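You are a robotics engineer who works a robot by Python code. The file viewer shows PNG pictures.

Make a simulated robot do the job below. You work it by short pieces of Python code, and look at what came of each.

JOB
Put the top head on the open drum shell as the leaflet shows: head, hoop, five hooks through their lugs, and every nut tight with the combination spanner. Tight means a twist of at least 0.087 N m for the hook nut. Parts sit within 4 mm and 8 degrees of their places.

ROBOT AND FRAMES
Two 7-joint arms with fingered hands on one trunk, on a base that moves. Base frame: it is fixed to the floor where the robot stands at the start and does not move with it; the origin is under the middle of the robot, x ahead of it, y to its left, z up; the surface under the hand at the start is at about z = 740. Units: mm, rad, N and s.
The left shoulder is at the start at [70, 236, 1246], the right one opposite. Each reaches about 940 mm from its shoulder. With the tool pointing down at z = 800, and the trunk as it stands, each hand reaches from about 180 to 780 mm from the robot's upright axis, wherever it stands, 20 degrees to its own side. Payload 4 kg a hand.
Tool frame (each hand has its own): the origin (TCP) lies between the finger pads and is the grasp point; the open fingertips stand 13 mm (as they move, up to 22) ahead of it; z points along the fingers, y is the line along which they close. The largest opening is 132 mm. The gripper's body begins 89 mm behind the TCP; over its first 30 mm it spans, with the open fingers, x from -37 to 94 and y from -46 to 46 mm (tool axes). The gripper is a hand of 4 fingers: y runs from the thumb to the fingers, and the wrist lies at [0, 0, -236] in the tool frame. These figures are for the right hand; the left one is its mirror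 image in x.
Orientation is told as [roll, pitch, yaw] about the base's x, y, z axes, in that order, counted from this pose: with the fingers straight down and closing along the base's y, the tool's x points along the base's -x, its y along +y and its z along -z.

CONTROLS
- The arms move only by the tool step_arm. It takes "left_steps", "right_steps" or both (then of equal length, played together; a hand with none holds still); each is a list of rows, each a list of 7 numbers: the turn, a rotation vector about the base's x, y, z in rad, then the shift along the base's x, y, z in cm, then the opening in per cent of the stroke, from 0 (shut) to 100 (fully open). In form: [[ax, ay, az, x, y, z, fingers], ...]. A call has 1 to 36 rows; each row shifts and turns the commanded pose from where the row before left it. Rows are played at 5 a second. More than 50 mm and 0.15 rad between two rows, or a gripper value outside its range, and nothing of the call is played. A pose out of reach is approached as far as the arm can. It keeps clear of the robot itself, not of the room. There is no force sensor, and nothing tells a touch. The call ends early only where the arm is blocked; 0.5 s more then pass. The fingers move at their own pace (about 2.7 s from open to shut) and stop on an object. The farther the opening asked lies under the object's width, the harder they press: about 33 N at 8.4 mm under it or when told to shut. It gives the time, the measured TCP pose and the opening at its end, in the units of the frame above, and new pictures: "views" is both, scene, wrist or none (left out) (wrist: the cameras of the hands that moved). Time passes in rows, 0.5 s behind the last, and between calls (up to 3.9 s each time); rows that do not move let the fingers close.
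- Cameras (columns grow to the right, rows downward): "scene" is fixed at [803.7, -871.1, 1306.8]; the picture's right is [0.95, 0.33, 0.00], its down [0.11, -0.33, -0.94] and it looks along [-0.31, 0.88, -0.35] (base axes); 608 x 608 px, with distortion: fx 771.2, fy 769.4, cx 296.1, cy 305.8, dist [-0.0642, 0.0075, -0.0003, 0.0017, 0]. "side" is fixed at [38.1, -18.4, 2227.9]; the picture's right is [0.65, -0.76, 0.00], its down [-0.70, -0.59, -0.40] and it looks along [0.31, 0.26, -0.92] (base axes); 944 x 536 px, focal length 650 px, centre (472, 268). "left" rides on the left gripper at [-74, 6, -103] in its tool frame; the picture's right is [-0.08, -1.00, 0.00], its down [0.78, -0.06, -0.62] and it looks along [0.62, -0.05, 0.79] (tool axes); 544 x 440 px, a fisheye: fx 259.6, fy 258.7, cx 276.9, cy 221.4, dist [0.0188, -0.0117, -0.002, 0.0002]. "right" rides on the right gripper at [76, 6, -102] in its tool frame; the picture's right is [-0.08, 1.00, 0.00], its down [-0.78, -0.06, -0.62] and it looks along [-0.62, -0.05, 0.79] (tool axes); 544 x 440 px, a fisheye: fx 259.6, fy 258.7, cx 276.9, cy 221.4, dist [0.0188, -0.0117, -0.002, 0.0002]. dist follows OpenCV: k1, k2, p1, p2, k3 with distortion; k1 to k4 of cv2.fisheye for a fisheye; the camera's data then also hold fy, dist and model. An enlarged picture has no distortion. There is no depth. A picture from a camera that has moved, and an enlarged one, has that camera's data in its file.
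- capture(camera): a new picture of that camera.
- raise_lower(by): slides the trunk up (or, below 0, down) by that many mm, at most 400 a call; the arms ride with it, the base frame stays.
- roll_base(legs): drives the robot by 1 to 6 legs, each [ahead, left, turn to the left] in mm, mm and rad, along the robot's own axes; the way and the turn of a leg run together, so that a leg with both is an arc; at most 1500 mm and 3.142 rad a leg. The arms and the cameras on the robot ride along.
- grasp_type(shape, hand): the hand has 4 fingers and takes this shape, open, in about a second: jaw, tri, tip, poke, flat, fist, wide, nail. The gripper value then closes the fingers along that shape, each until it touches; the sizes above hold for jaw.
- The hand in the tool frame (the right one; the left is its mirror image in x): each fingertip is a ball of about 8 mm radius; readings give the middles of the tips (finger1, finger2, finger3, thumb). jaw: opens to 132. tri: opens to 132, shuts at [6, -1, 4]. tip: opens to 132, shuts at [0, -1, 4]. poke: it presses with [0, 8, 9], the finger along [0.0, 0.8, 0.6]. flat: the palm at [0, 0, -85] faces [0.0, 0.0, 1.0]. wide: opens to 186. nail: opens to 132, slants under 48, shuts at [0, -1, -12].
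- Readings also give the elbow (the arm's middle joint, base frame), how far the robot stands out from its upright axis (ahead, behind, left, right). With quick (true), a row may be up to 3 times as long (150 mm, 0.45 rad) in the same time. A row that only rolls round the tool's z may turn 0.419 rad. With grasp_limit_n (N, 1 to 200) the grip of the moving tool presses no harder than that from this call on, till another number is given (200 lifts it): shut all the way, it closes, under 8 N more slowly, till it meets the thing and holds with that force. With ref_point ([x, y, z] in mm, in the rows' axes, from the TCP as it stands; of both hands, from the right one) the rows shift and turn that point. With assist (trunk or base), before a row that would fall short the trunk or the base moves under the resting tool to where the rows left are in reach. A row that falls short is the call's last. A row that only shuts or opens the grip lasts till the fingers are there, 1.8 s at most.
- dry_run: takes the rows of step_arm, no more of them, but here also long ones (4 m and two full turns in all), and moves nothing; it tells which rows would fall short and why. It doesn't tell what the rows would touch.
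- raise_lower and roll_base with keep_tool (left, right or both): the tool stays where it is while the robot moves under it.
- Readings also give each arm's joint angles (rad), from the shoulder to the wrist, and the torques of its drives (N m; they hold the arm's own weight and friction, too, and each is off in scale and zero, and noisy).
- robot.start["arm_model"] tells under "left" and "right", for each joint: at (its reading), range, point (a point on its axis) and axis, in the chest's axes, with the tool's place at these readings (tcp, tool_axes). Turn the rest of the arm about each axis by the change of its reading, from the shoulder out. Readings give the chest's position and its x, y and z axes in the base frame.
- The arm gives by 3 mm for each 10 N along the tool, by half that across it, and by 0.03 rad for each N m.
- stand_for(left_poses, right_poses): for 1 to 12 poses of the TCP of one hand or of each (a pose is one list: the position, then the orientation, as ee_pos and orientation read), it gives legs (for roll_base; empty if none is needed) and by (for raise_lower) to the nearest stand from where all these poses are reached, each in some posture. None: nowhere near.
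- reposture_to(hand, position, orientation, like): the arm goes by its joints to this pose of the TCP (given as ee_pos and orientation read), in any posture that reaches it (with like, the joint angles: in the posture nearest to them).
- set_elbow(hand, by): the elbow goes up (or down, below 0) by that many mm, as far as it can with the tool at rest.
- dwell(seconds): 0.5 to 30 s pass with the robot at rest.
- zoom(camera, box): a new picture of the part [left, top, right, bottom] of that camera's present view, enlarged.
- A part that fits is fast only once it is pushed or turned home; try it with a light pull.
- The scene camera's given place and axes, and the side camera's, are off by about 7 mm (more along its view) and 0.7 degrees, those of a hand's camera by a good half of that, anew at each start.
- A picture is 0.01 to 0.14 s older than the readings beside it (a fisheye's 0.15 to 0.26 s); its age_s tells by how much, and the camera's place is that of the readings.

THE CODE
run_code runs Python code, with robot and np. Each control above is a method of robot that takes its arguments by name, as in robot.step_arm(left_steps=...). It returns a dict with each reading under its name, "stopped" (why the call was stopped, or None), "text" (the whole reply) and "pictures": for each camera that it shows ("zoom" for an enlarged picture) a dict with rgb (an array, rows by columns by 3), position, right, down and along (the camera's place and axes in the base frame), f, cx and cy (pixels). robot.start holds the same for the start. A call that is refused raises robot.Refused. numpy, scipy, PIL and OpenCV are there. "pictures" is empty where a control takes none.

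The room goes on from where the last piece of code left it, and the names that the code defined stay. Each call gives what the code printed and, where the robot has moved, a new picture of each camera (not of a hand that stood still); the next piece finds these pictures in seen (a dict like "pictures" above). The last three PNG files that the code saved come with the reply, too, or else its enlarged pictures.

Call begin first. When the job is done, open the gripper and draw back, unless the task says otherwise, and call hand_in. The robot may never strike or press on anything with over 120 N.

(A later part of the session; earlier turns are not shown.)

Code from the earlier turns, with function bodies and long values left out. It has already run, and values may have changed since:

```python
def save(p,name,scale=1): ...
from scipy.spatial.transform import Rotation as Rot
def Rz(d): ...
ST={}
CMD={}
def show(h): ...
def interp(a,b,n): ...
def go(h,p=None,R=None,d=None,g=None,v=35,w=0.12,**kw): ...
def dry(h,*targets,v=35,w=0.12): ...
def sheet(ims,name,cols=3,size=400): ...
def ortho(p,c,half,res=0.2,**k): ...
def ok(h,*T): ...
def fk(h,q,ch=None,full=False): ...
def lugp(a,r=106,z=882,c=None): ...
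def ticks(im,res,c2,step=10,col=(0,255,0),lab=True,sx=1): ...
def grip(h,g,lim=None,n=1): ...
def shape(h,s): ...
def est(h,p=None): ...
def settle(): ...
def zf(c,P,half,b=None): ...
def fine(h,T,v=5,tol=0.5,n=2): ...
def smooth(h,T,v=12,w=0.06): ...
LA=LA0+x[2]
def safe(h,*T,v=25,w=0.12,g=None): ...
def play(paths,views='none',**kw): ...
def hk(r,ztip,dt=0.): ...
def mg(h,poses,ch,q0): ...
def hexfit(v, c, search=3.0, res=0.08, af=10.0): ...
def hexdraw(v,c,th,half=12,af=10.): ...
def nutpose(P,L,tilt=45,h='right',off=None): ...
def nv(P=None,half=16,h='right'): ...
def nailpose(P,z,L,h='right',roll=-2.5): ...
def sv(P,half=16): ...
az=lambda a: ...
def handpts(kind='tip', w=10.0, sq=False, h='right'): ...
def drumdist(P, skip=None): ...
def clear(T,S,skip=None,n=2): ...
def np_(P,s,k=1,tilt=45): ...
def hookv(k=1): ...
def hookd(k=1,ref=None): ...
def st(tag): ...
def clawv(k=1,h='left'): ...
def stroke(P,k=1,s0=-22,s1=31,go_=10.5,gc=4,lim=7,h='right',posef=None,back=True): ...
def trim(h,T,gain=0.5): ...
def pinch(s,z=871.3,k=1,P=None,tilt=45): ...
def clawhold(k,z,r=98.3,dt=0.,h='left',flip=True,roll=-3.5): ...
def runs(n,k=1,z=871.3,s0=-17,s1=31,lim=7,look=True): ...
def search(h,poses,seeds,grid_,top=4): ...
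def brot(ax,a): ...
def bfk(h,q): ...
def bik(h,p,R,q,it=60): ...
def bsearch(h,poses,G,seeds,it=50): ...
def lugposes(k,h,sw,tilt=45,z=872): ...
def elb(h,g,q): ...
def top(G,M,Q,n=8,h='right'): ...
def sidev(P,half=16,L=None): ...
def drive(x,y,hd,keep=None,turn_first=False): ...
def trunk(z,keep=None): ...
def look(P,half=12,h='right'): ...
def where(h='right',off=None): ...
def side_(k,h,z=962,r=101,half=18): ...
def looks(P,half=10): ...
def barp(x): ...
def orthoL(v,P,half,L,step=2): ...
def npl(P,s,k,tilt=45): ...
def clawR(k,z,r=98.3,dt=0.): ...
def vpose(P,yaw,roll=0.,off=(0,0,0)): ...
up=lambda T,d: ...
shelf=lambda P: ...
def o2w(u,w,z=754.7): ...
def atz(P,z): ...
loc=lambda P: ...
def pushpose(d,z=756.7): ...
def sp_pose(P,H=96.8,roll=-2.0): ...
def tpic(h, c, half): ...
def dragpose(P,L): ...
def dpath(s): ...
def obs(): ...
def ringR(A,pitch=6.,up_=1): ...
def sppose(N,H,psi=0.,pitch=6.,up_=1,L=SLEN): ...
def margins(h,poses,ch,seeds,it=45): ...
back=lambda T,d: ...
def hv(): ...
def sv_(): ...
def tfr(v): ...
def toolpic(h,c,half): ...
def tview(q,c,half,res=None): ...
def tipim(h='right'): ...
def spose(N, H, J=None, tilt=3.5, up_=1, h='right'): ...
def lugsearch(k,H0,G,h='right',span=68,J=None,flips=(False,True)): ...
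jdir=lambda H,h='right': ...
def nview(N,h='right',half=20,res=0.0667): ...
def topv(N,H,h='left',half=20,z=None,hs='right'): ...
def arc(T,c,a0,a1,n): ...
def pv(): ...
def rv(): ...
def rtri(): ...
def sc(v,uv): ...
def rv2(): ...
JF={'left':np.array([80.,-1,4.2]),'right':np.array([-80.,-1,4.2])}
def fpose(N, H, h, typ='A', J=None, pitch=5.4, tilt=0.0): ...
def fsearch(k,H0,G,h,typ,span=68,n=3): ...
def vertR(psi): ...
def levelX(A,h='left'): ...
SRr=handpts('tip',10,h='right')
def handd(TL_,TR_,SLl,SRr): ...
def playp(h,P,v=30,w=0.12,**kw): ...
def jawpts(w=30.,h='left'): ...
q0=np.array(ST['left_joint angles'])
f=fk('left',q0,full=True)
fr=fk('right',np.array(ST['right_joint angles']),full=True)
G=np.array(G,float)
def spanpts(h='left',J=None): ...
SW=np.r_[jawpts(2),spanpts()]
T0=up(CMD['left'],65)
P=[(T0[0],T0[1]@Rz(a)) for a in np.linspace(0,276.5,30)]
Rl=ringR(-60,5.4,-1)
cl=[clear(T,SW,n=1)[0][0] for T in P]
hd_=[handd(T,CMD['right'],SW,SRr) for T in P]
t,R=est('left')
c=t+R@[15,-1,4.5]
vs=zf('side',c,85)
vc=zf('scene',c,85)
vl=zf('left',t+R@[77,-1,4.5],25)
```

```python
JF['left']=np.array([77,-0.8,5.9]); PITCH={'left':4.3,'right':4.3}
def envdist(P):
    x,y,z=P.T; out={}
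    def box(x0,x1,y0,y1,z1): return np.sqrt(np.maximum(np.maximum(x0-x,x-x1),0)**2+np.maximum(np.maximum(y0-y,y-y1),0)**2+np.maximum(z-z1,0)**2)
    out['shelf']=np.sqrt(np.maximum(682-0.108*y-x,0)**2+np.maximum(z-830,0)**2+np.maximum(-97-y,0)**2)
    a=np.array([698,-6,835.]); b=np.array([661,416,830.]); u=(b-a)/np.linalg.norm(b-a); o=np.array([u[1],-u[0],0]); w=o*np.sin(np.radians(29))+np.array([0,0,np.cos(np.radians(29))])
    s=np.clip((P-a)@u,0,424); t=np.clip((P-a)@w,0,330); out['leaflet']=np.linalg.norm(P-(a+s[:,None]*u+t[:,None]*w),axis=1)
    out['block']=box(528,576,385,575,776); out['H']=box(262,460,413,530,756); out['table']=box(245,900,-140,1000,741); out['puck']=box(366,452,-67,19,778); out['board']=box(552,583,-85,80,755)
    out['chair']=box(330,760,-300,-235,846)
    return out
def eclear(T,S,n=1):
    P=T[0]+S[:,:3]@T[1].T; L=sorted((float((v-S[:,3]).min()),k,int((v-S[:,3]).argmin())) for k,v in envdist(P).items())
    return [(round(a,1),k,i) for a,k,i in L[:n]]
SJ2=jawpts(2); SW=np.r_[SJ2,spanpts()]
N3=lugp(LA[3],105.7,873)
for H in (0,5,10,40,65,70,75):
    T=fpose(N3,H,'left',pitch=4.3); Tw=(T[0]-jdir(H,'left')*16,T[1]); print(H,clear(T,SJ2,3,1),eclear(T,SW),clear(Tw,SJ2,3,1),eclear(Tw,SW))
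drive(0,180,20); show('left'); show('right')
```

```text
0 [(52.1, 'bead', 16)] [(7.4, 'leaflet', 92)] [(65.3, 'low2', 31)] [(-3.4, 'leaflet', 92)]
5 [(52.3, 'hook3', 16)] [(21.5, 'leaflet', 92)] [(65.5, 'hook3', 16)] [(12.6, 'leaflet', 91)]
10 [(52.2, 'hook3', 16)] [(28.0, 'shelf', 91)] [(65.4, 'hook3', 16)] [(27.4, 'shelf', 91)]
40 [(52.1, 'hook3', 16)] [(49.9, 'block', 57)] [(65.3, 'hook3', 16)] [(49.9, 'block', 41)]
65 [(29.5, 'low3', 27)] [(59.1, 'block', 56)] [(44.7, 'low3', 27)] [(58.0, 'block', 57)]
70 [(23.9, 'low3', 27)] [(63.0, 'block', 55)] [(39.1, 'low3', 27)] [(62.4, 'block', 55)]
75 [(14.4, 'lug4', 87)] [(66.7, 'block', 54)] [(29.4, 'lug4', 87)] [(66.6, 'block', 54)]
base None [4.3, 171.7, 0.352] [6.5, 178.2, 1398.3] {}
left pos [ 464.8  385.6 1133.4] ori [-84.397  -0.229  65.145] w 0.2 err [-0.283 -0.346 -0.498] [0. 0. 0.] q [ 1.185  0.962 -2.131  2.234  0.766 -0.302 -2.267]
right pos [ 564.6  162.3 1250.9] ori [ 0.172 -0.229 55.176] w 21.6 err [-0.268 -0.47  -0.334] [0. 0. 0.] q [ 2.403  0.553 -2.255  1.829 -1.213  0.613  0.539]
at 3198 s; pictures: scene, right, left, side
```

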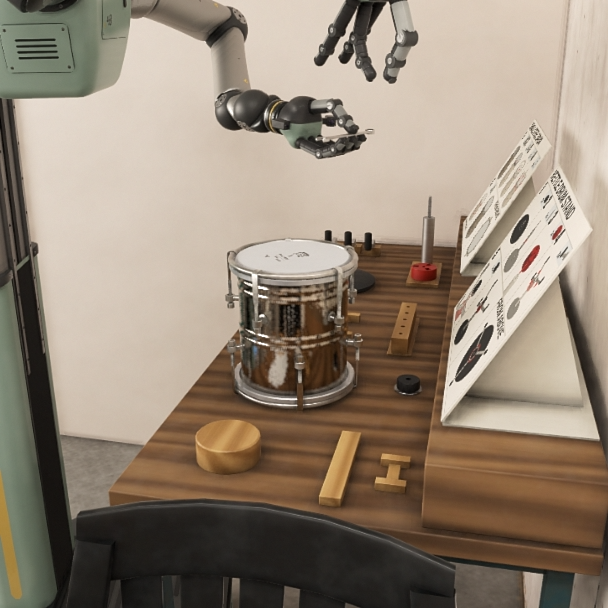

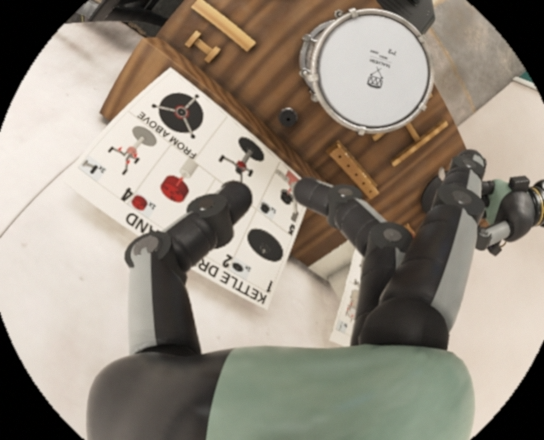

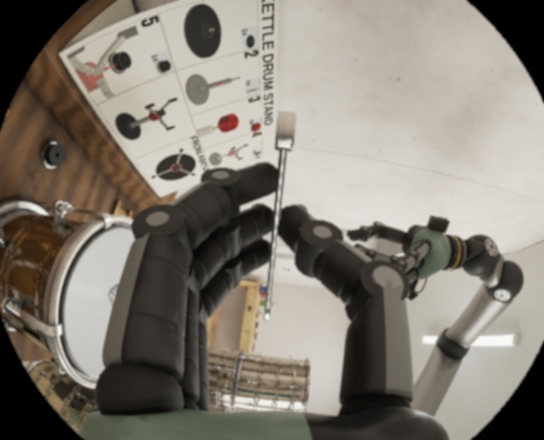

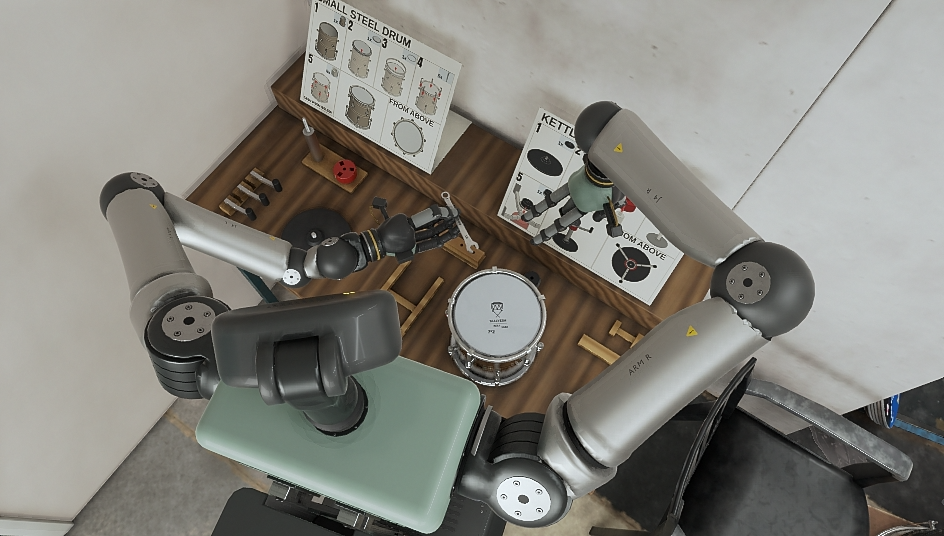

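```python
def fp(N,H,h='left',typ='A',d=0.,lat=0.,dz=0.):
    T=fpose(N,H,h,typ,pitch=PITCH[h]); j=jdir(H,h); return (T[0]-j*d+Rz(90)@j*lat+[0,0,dz],T[1])
Ta=fp(N3,50,d=40); Tup=(np.r_[Ta[0][:2],1134.],Ta[1])
safe('right',(np.array([500,150,1260.]),vertR(110)),(np.array([470,170,1260.]),vertR(170)),(np.array([470,200,1260.]),vertR(222)))
print(handd(Tup,CMD['right'],SW,handpts('tip',25)))
safe('left',Tup,v=15,w=0.08)
trunk(1240); show('left'); show('right')
print([ (clear(T,SW,n=1),eclear(T,SW)) for T in interp(CMD['left'],Ta,4)])
safe('left',Ta,v=15); shape('right','nail'); grip('right',14,lim=7)
safe('right',clawhold(3,1000,h='right',flip=True,roll=-3.0)); settle(); show('left'); show('right'); print(ST['left_elbow'],ST['right_elbow'])
v,im=nview(N3,'left'); sheet([im,clawv(3,'right'),zf('right',N3,40),zf('left',N3,60)],'a.png',2,550)
```

```text
156.94915301982616
trunk None [7.3, 178.0, 1241.3]
left pos [555.1 397.5 974.6] ori [-85.772  -0.286  49.847] w 0.0 err [-0.07  -0.475  0.354] [0. 0. 0.] q [ 1.34   0.841 -2.077  1.827  0.518  0.103 -1.897]
right pos [ 469.7  201.1 1099.7] ori [  -0.115   -0.229 -137.968] w 21.6 err [-0.52  -0.977 -0.8  ] [0. 0. 0.] q [ 2.529  0.478 -2.215  2.086 -1.047  0.658 -2.012]
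[([(20.3, 'hook3', 93)], [(110.9, 'shelf', 52)]), ([(20.7, 'hook3', 93)], [(91.7, 'shelf', 52)]), ([(18.8, 'lug3', 93)], [(72.8, 'shelf', 101)]), ([(18.8, 'lug3', 93)], [(49.9, 'block', 57)])]
left pos [558.1 398.4 872.2] ori [-85.543   0.286  50.363] w 0.0 err [ 1.889 -0.862 -0.445] [-0.119  0.304  0.363] q [ 1.115  0.714 -2.056  1.564  0.639  0.211 -1.93 ]
right pos [490.2 291.9 998.6] ori [   2.922    0.115 -137.51 ] w 18.8 err [ 0.628 -2.424 -1.4  ] [ 0.135 -0.032 -0.014] q [ 2.239  0.19  -2.215  1.862 -0.969  0.471 -1.929]
[141.1, 700.8, 1108.3] [430.7, 39.7, 1439.3]
at 3217 s; pictures: scene, right, left, side, a.png
```

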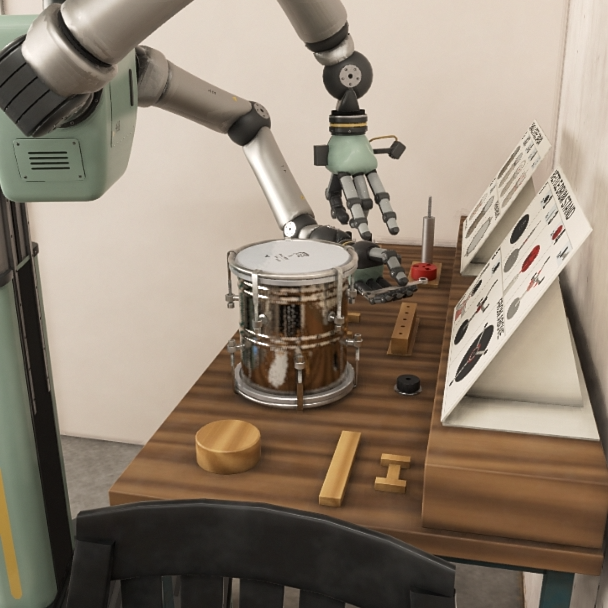

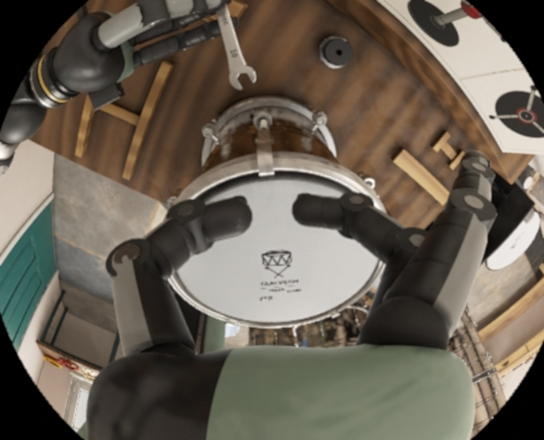

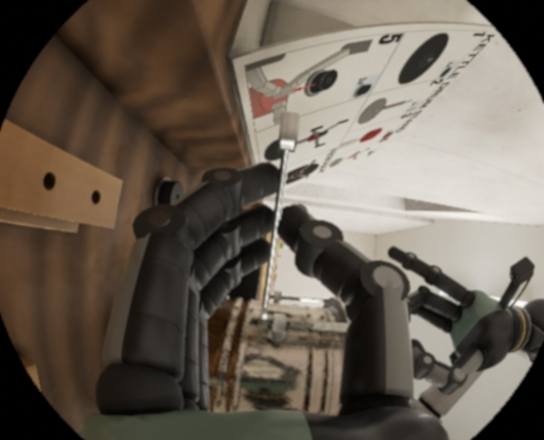

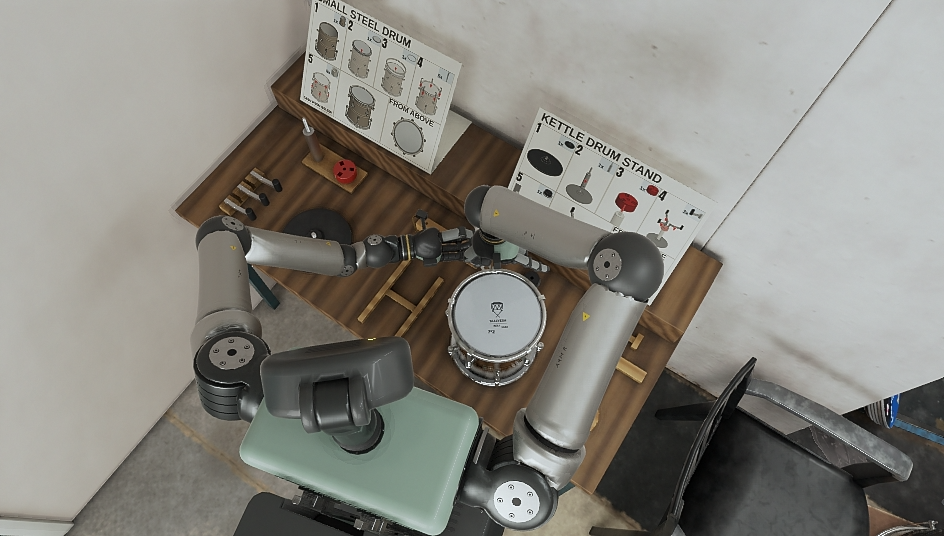

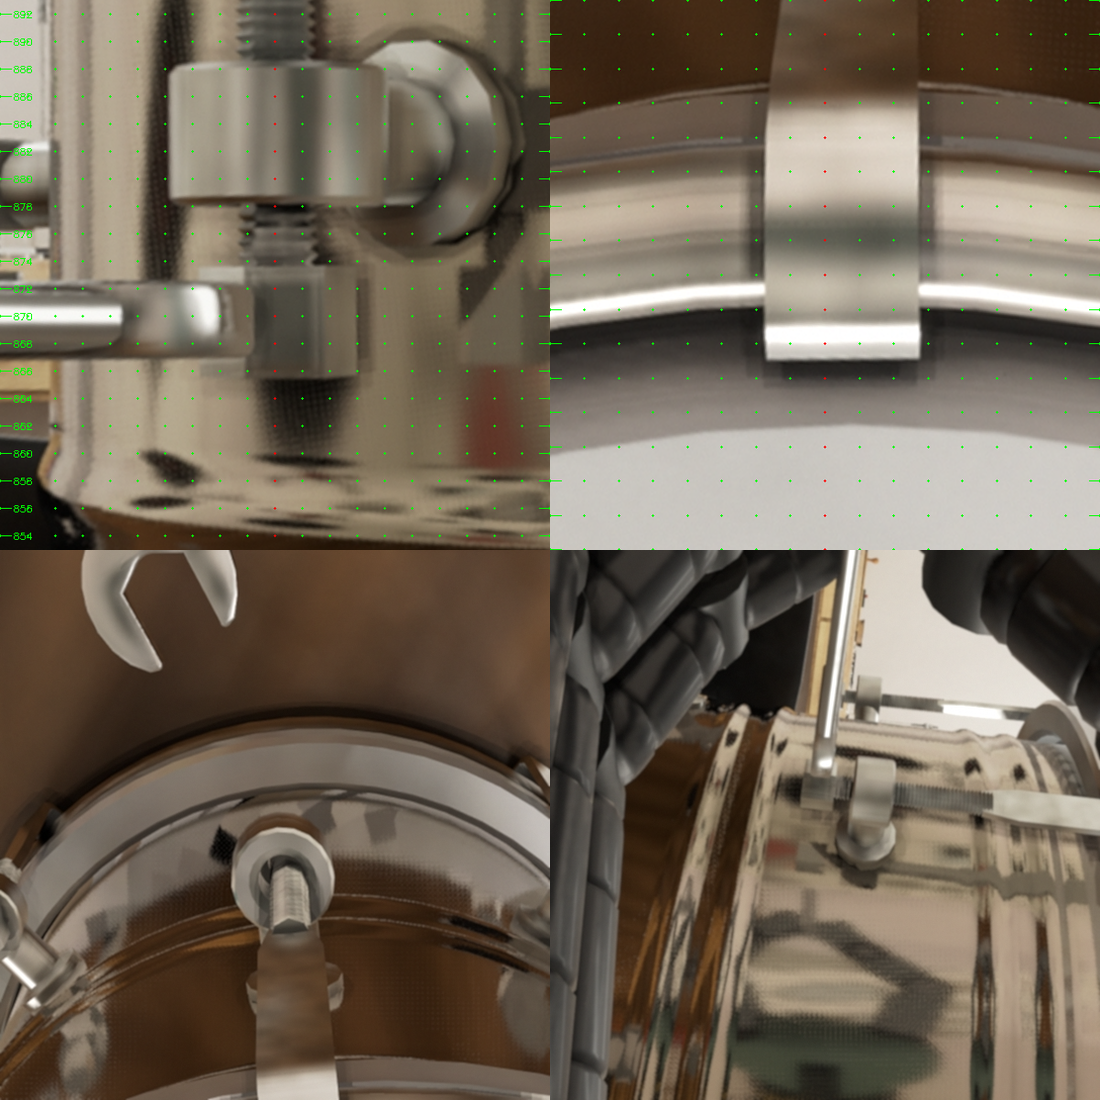

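```python
Tc=clawhold(3,962,dt=-1.0,h='right',flip=True,roll=-3.0)
print(fine('right',up(Tc,14),v=8)); a=clawv(3,'right'); print(fine('right',Tc,v=4)); b=clawv(3,'right')
grip('right',0,lim=7,n=3); settle(); c_=clawv(3,'right'); show('right')
go('left',*fp(N3,30,d=40),v=15,w=0.08); settle()
v,im=nview(N3-[0,0,2],'left',half=12,res=0.04)
sheet([a,b,c_,im],'a.png',2,600); print(v['position'],np.degrees(np.arctan2(*(v['position']-N3)[[1,0]])))
```

```text
[ 0.676 -1.677 -0.483]
[0.679 0.804 0.705]
right pos [490.1 293.8 962.3] ori [   2.865    0.    -137.567] w 1.8 err [-0.148  0.213  0.3  ] [ 0.1    0.091 -0.071] q [ 2.18   0.164 -2.255  1.85  -0.923  0.414 -1.916]
[606.406 497.223 873.178] 60.30348096153594
at 3229 s; pictures: scene, right, left, side, a.png
```

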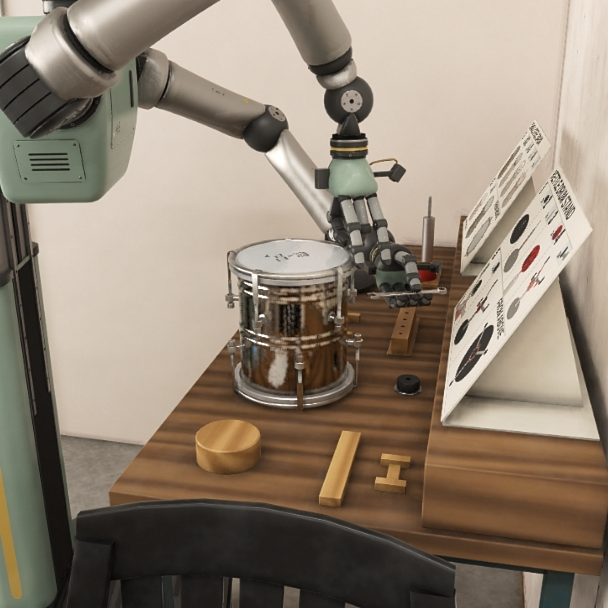

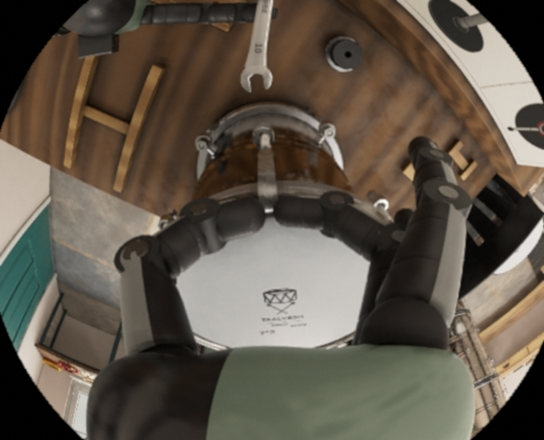

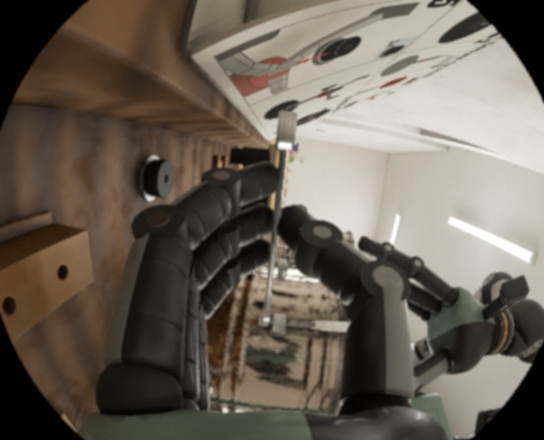

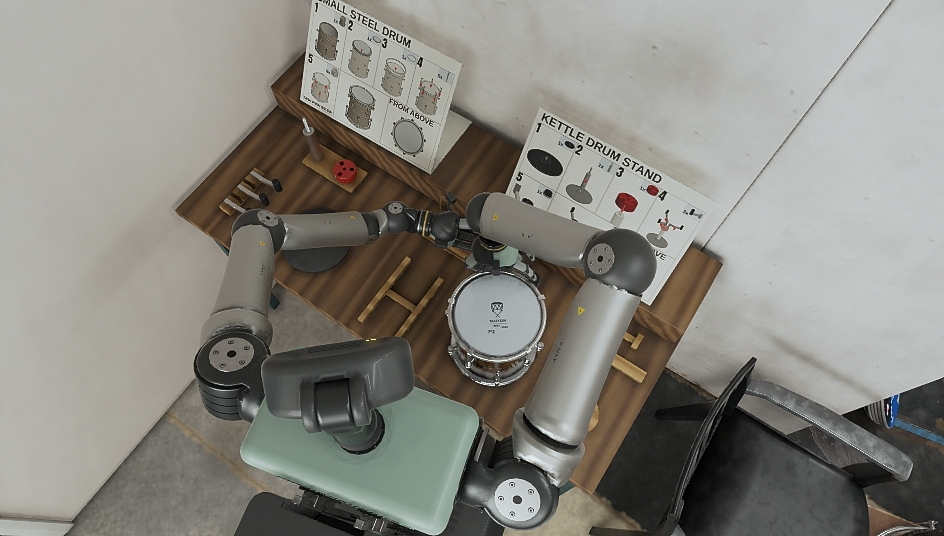

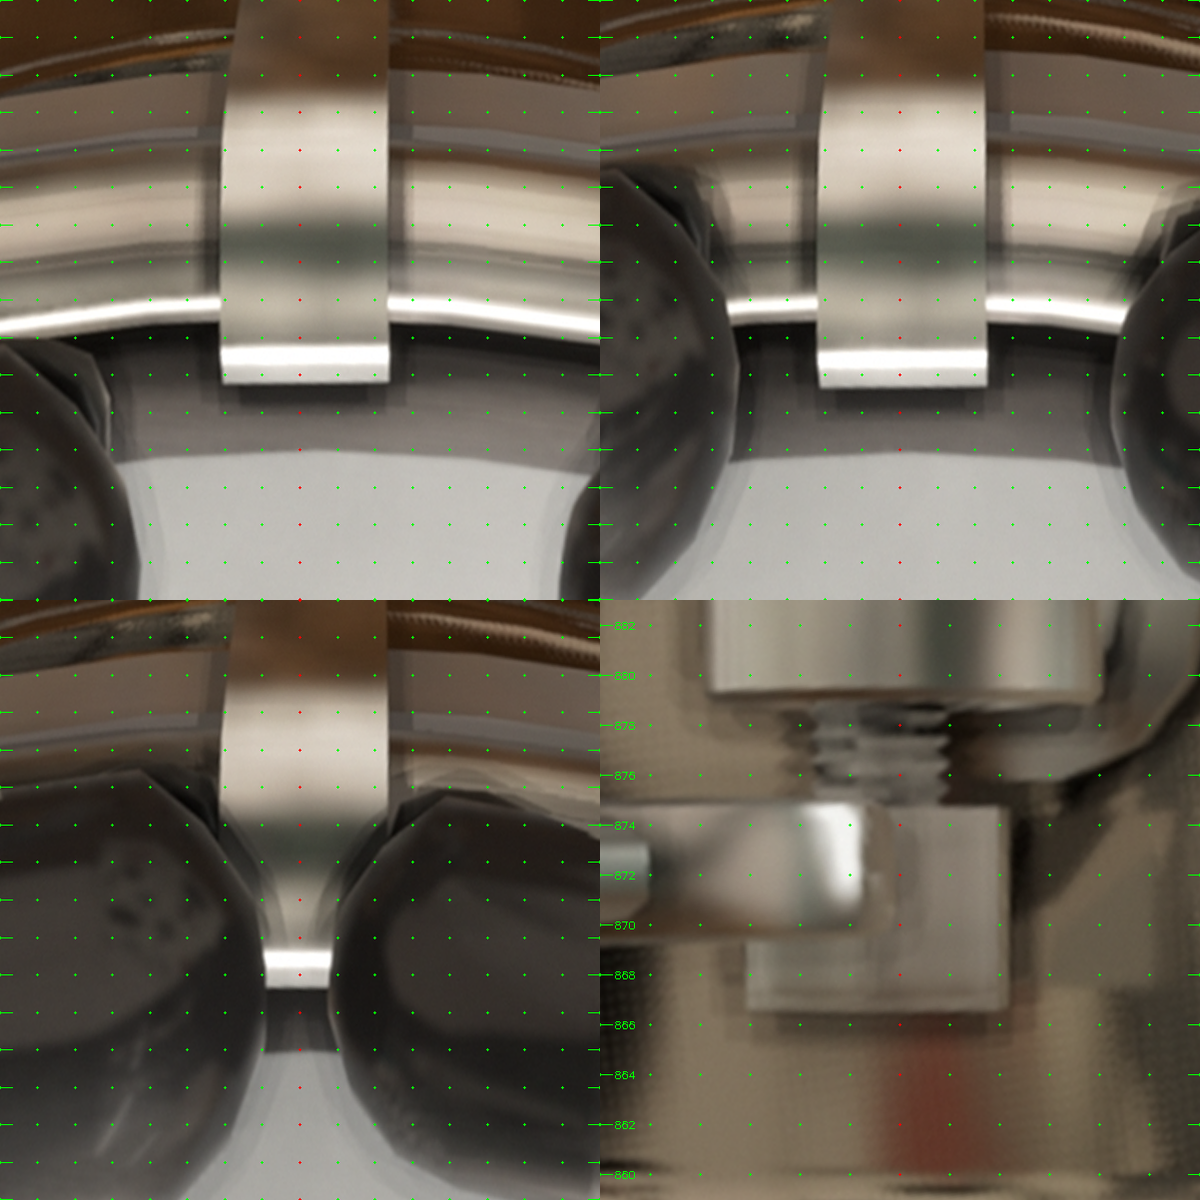

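```python
N=lugp(LA[3],105.7,871.5); H=41.
print(fine('left',fp(N,H,d=17),v=8)); print(ST['left_fingertips'],ST['left_grip_width'])
def both(N,H,hs='left',hc='right'):
    v,im=nview(N,hs,half=18,res=0.06); tv=topv(N,H,h=hc,half=22,hs=hs); return [im,tv]
sheet(both(N,H),'a.png',2,600)
```

```text
[0.015 0.282 0.309]
[[-23.0, 6.6, 5.2], [-0.1, 7.1, 5.0], [23.6, 7.4, 4.9], [0.2, -8.2, 3.6]] 0.0
at 3232 s; pictures: scene, left, side, a.png
```

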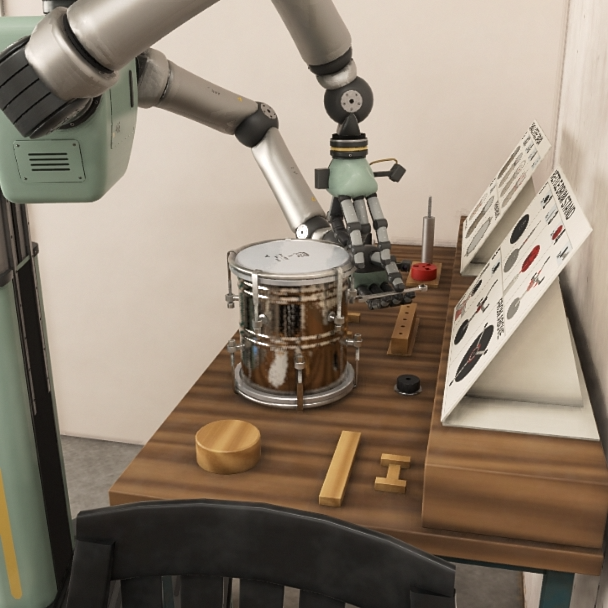

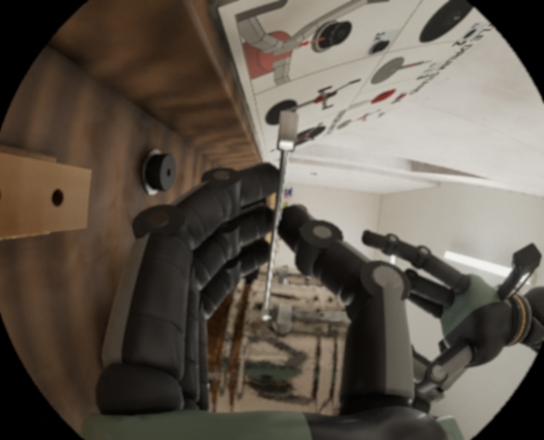

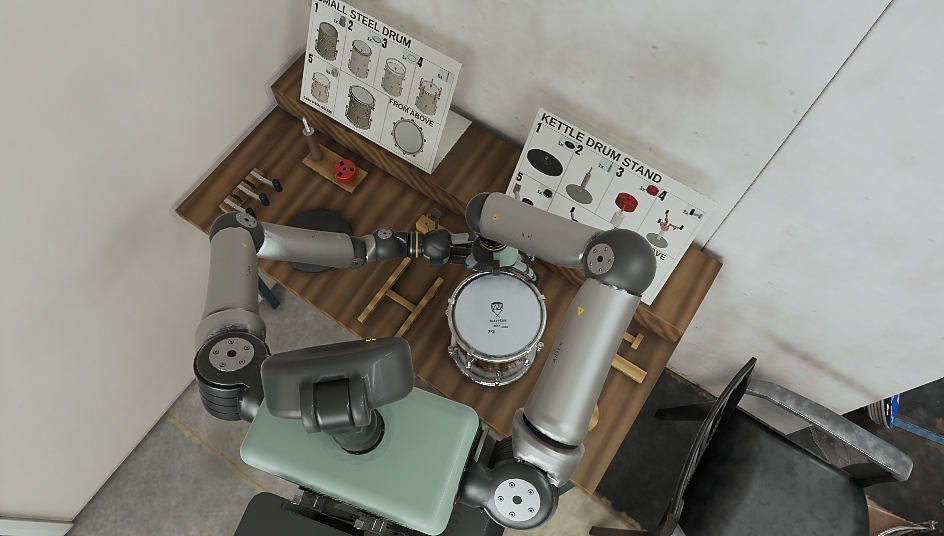

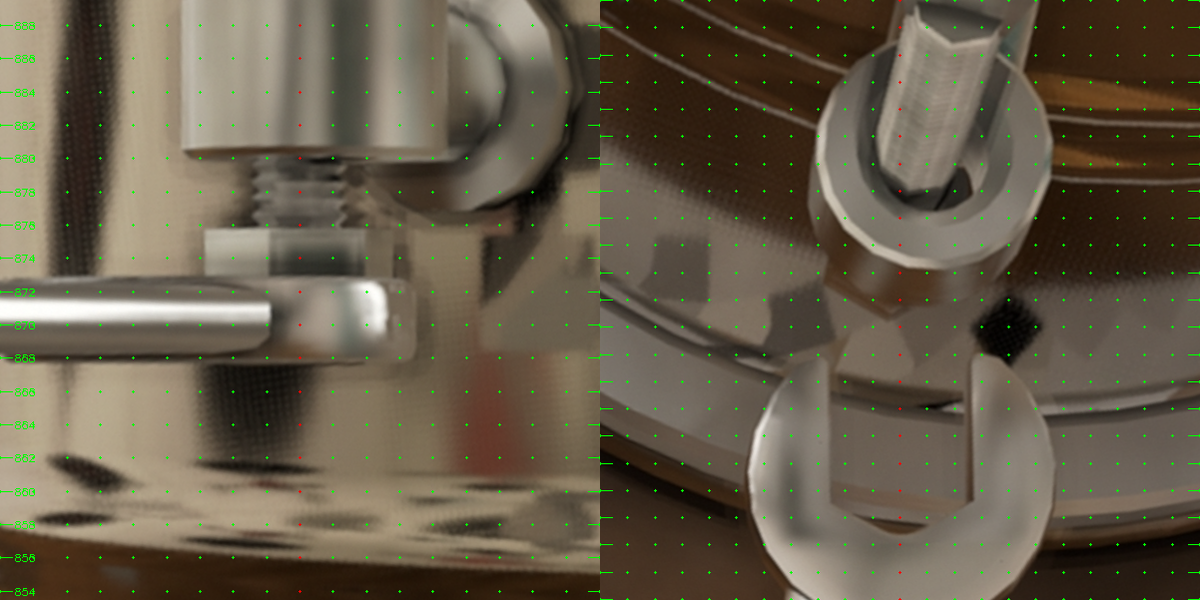

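```python
N=N+jdir(H,'left')*0.7+[0,0,0.6]
go('left',*fp(N,H,d=9),v=4); go('left',*fp(N,H,d=0.8),v=3); settle(); show('left'); print(est('left')[0]-CMD['left'][0])
ims=both(N,H)
T=CMD['left']; play({'left':arc(T,N,0,74.6-H,8)}); H=74.6; settle(); show('left'); print(est('left')[0]-CMD['left'][0])
ims+=both(N,H); sheet(ims,'a.png',2,600)
```

```text
left pos [550.2 354.9 871.2] ori [-85.944  -0.286  40.909] w 0.0 err [ 1.818 -0.508 -0.545] [ 0.004 -0.376 -0.091] q [ 1.147  0.646 -2.091  1.52   0.611  0.33  -1.922]
[ 0.885 -0.184 -0.844]
left pos [509.4 376.5 871.7] ori [-85.829  -0.344  74.542] w 0.2 err [ 0.954  0.141 -0.045] [ 0.297 -0.216 -0.059] q [ 0.899  0.679 -2.035  1.861  0.993 -0.325 -2.325]
[ 1.24   0.89  -0.784]
at 3237 s; pictures: scene, left, side, a.png
```

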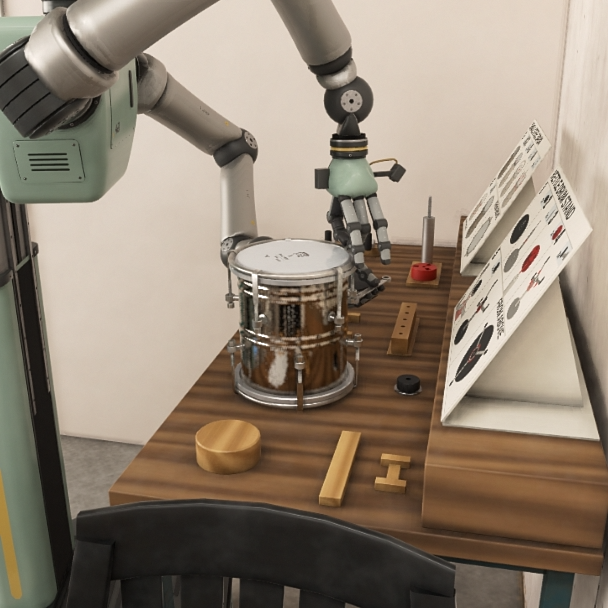

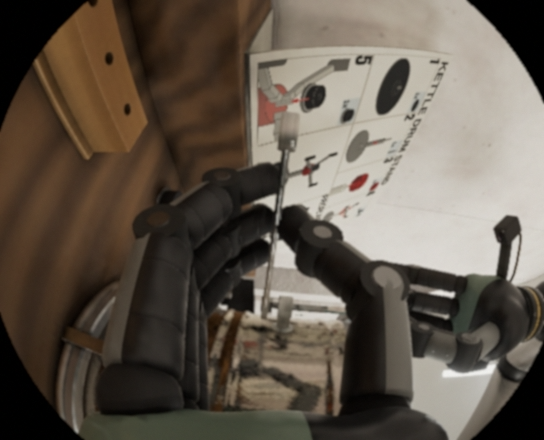

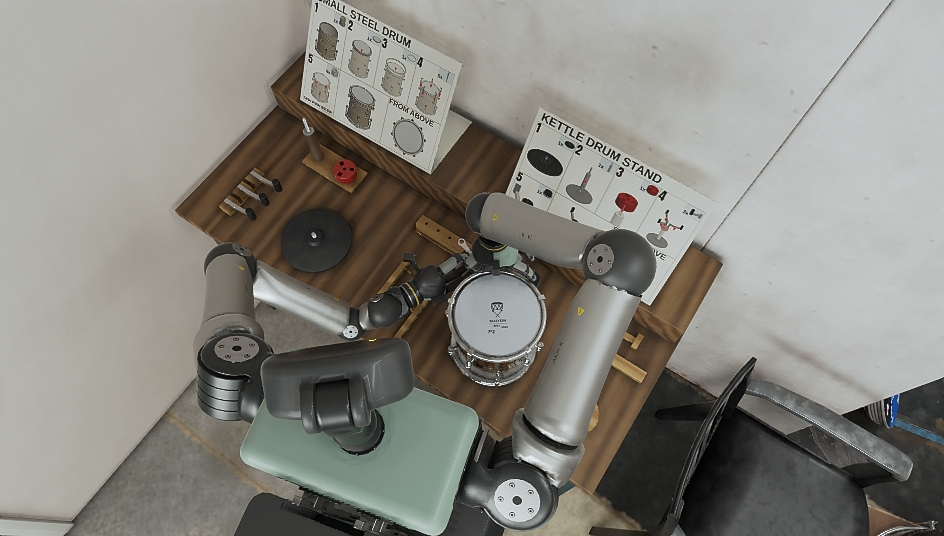

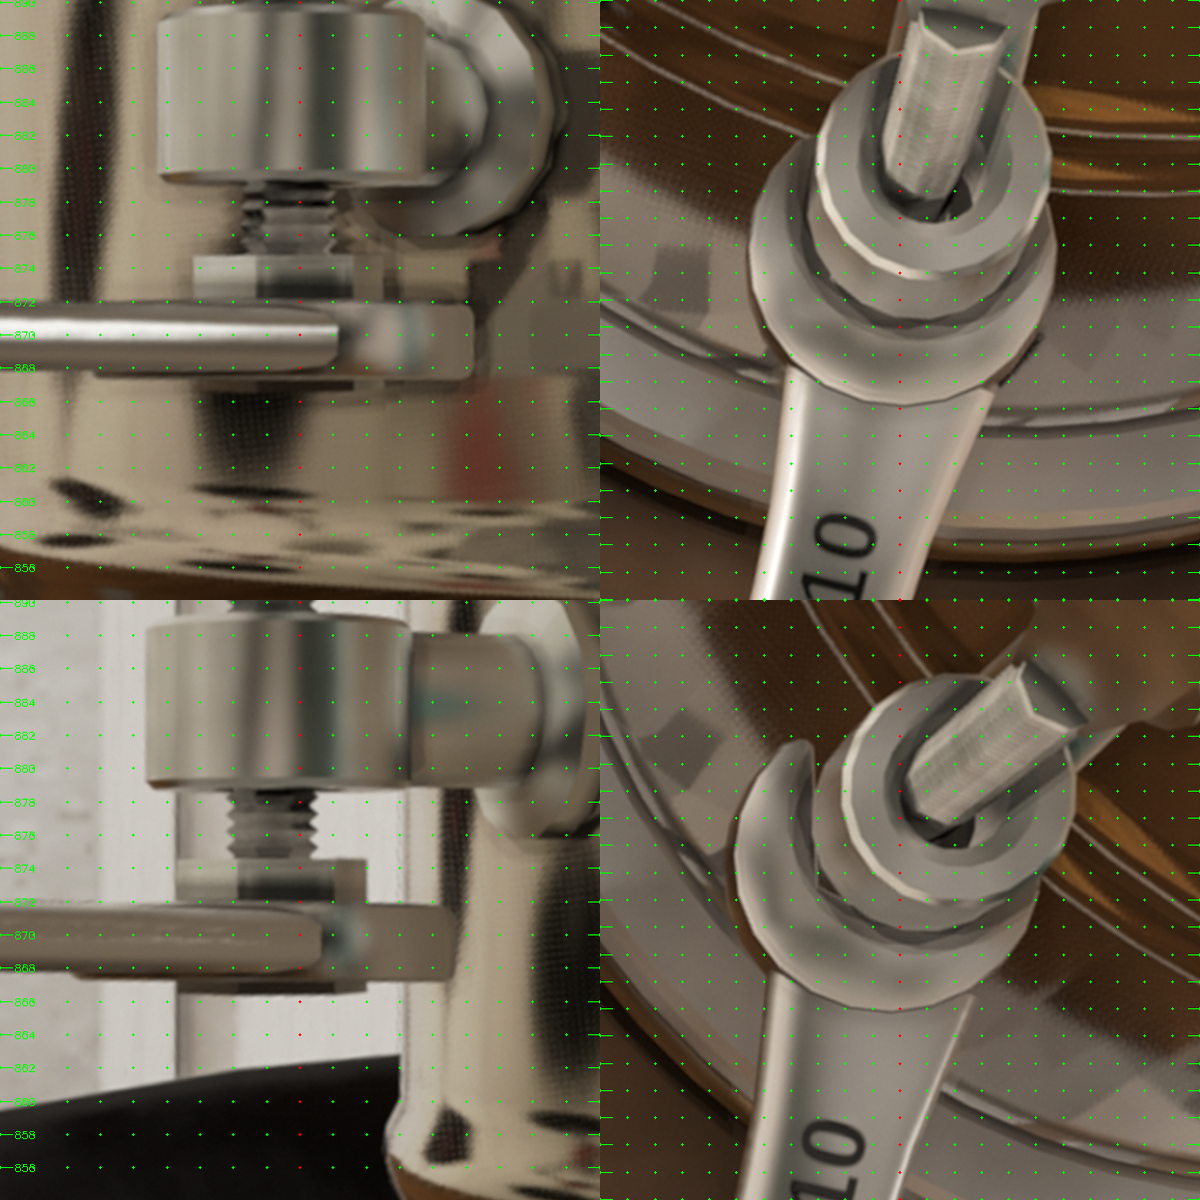

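```python
def ease(n,a=0.5): s=np.arange(1,n+1)/n; return (1-a)*s+a*(0.5-0.5*np.cos(np.pi*s))
def p_out(N,H1,H0,h='left',typ='A',D=15,lat0=0.,d0=0.8,unl=4):
    P=[fp(N,H1-unl,h,typ,d=d0)]+[fp(N,H1-unl,h,typ,d=d) for d in (6,12,D,D)]
    n=int(np.ceil((H1-unl-H0)/7.0))
    P+=[fp(N,H1-unl+(H0-H1+unl)*s,h,typ,d=D,lat=lat0*s) for s in ease(n,0.25)]
    return P
def p_in(N,H0,h='left',typ='A',lat0=0.,d0=0.8): return [fp(N,H0,h,typ,d=d,lat=lat0) for d in (12,9,6,3,d0,d0)]
def p_sw(N,H0,H1,h='left',typ='A',lat0=0.,d0=0.8):
    n=int(np.ceil((H1-H0)/6.5)); return [fp(N,H0+(H1-H0)*s,h,typ,d=d0,lat=lat0*(1-s)) for s in ease(n,0.4)]
H0,H1=8.,74.6
P=p_out(N,H1,H0); print(len(P),min(eclear(T,SW)[0][0] for T in P),min(clear(T,SJ2,3,1)[0][0] for T in P)); assert ok('left',*P)
play({'left':P}); settle(); show('left'); print(est('left')[0]-CMD['left'][0],ST['left_elbow'])
sheet(both(N,H0),'a.png',2,600)
```

```text
14 21.7 23.1
left pos [583.8 321.4 872. ] ori [-85.944  -0.286   8.021] w 0.2 err [ 0.812 -0.712  0.255] [-0.201 -0.318  0.021] q [ 1.101  0.258 -1.932  0.735  0.501  1.213 -1.717]
[1.389 0.268 0.206] [248.7, 586.3, 1074.0]
at 3241 s; pictures: scene, left, side, a.png
```

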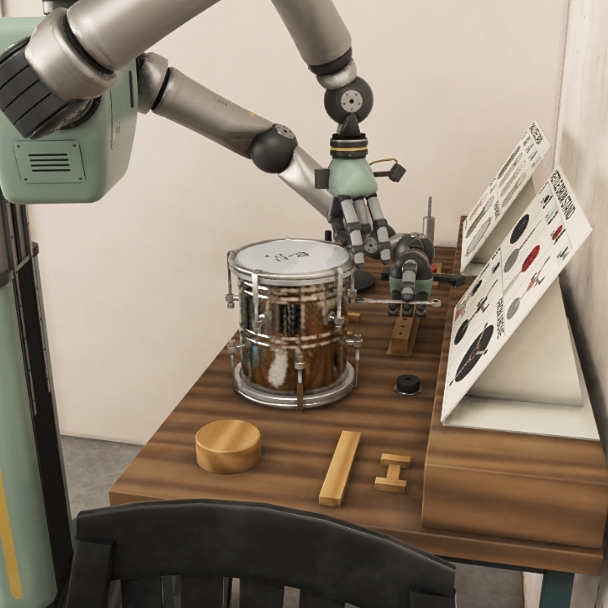

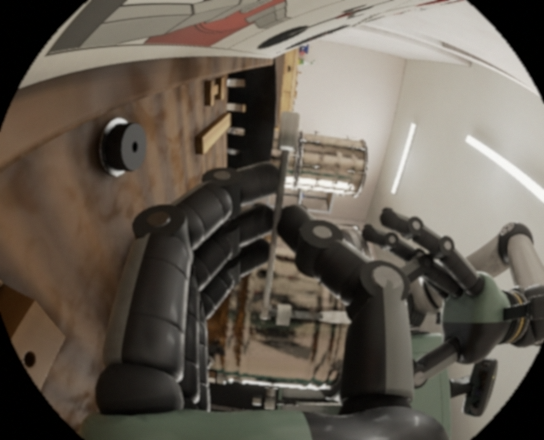

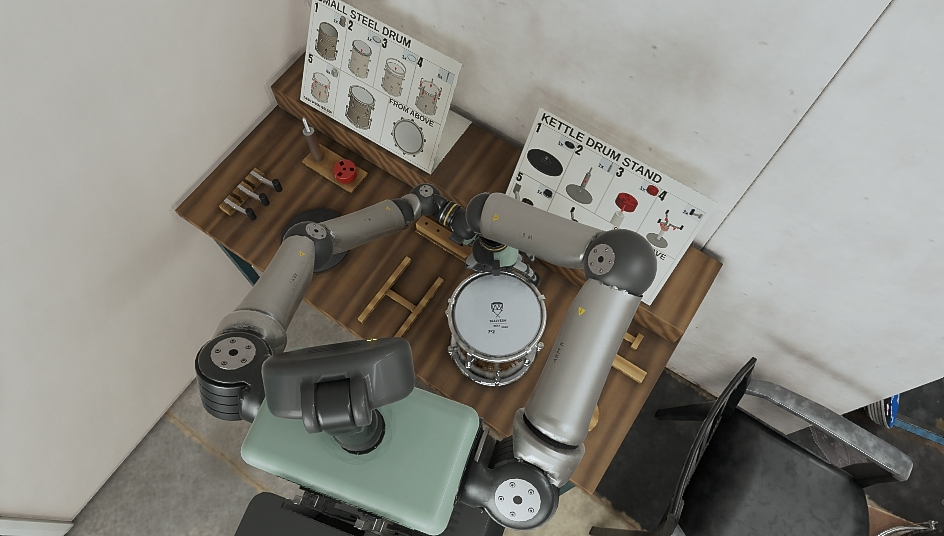

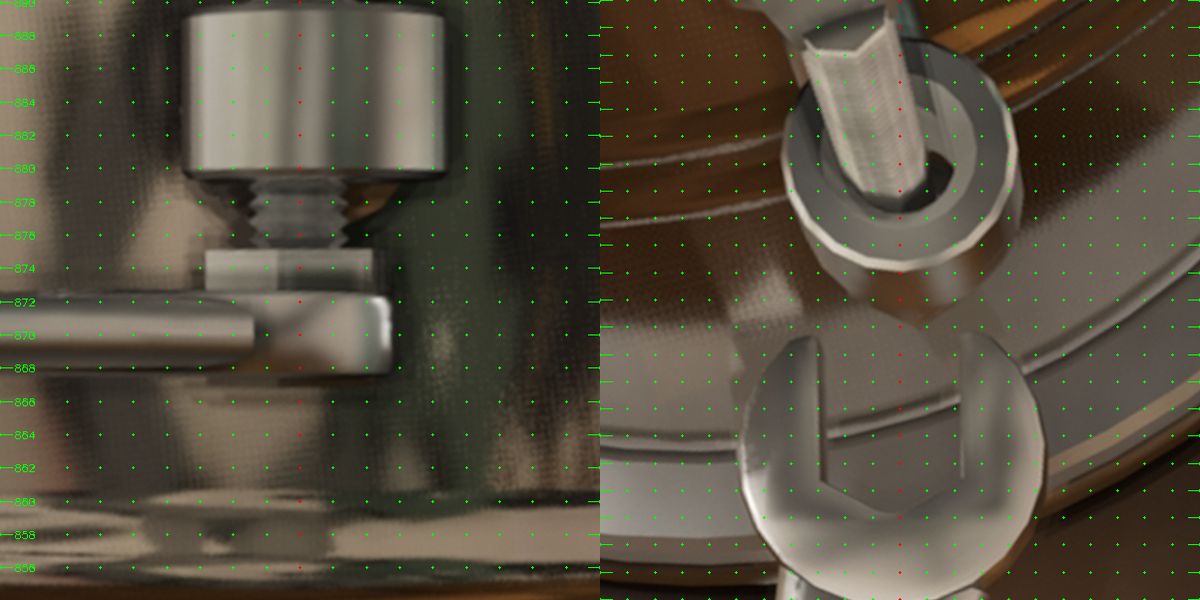

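```python
H0=12.; lat0=-0.5
go('left',*fp(N,H0,d=15,lat=lat0),v=4,w=0.04)
ims=[]
for i in range(2):
    play({'left':p_in(N,H0,lat0=lat0)}); settle(); ims+=both(N,H0)
    play({'left':p_sw(N,H0,H1,lat0=lat0)}); settle(); ims+=both(N,H1)
    play({'left':p_out(N,H1,H0,lat0=lat0,unl=2.5)}); settle(); ims+=both(N,H0); print(est('left')[0]-CMD['left'][0],ST['left_fingertips'])
sheet(ims[:6],'a.png',2,500); sheet(ims[6:],'b.png',2,500)
```

```text
[ 0.591 -1.081 -0.11 ] [[-22.7, 6.0, 5.2], [-0.1, 7.1, 5.0], [23.6, 7.4, 4.9], [0.2, -8.2, 3.6]]
[0.397 0.043 0.715] [[-23.1, 5.9, 5.3], [-0.3, 5.0, 4.6], [22.9, 5.4, 3.6], [-0.6, -8.2, 2.9]]
at 3259 s; pictures: scene, left, side, a.png, b.png
```

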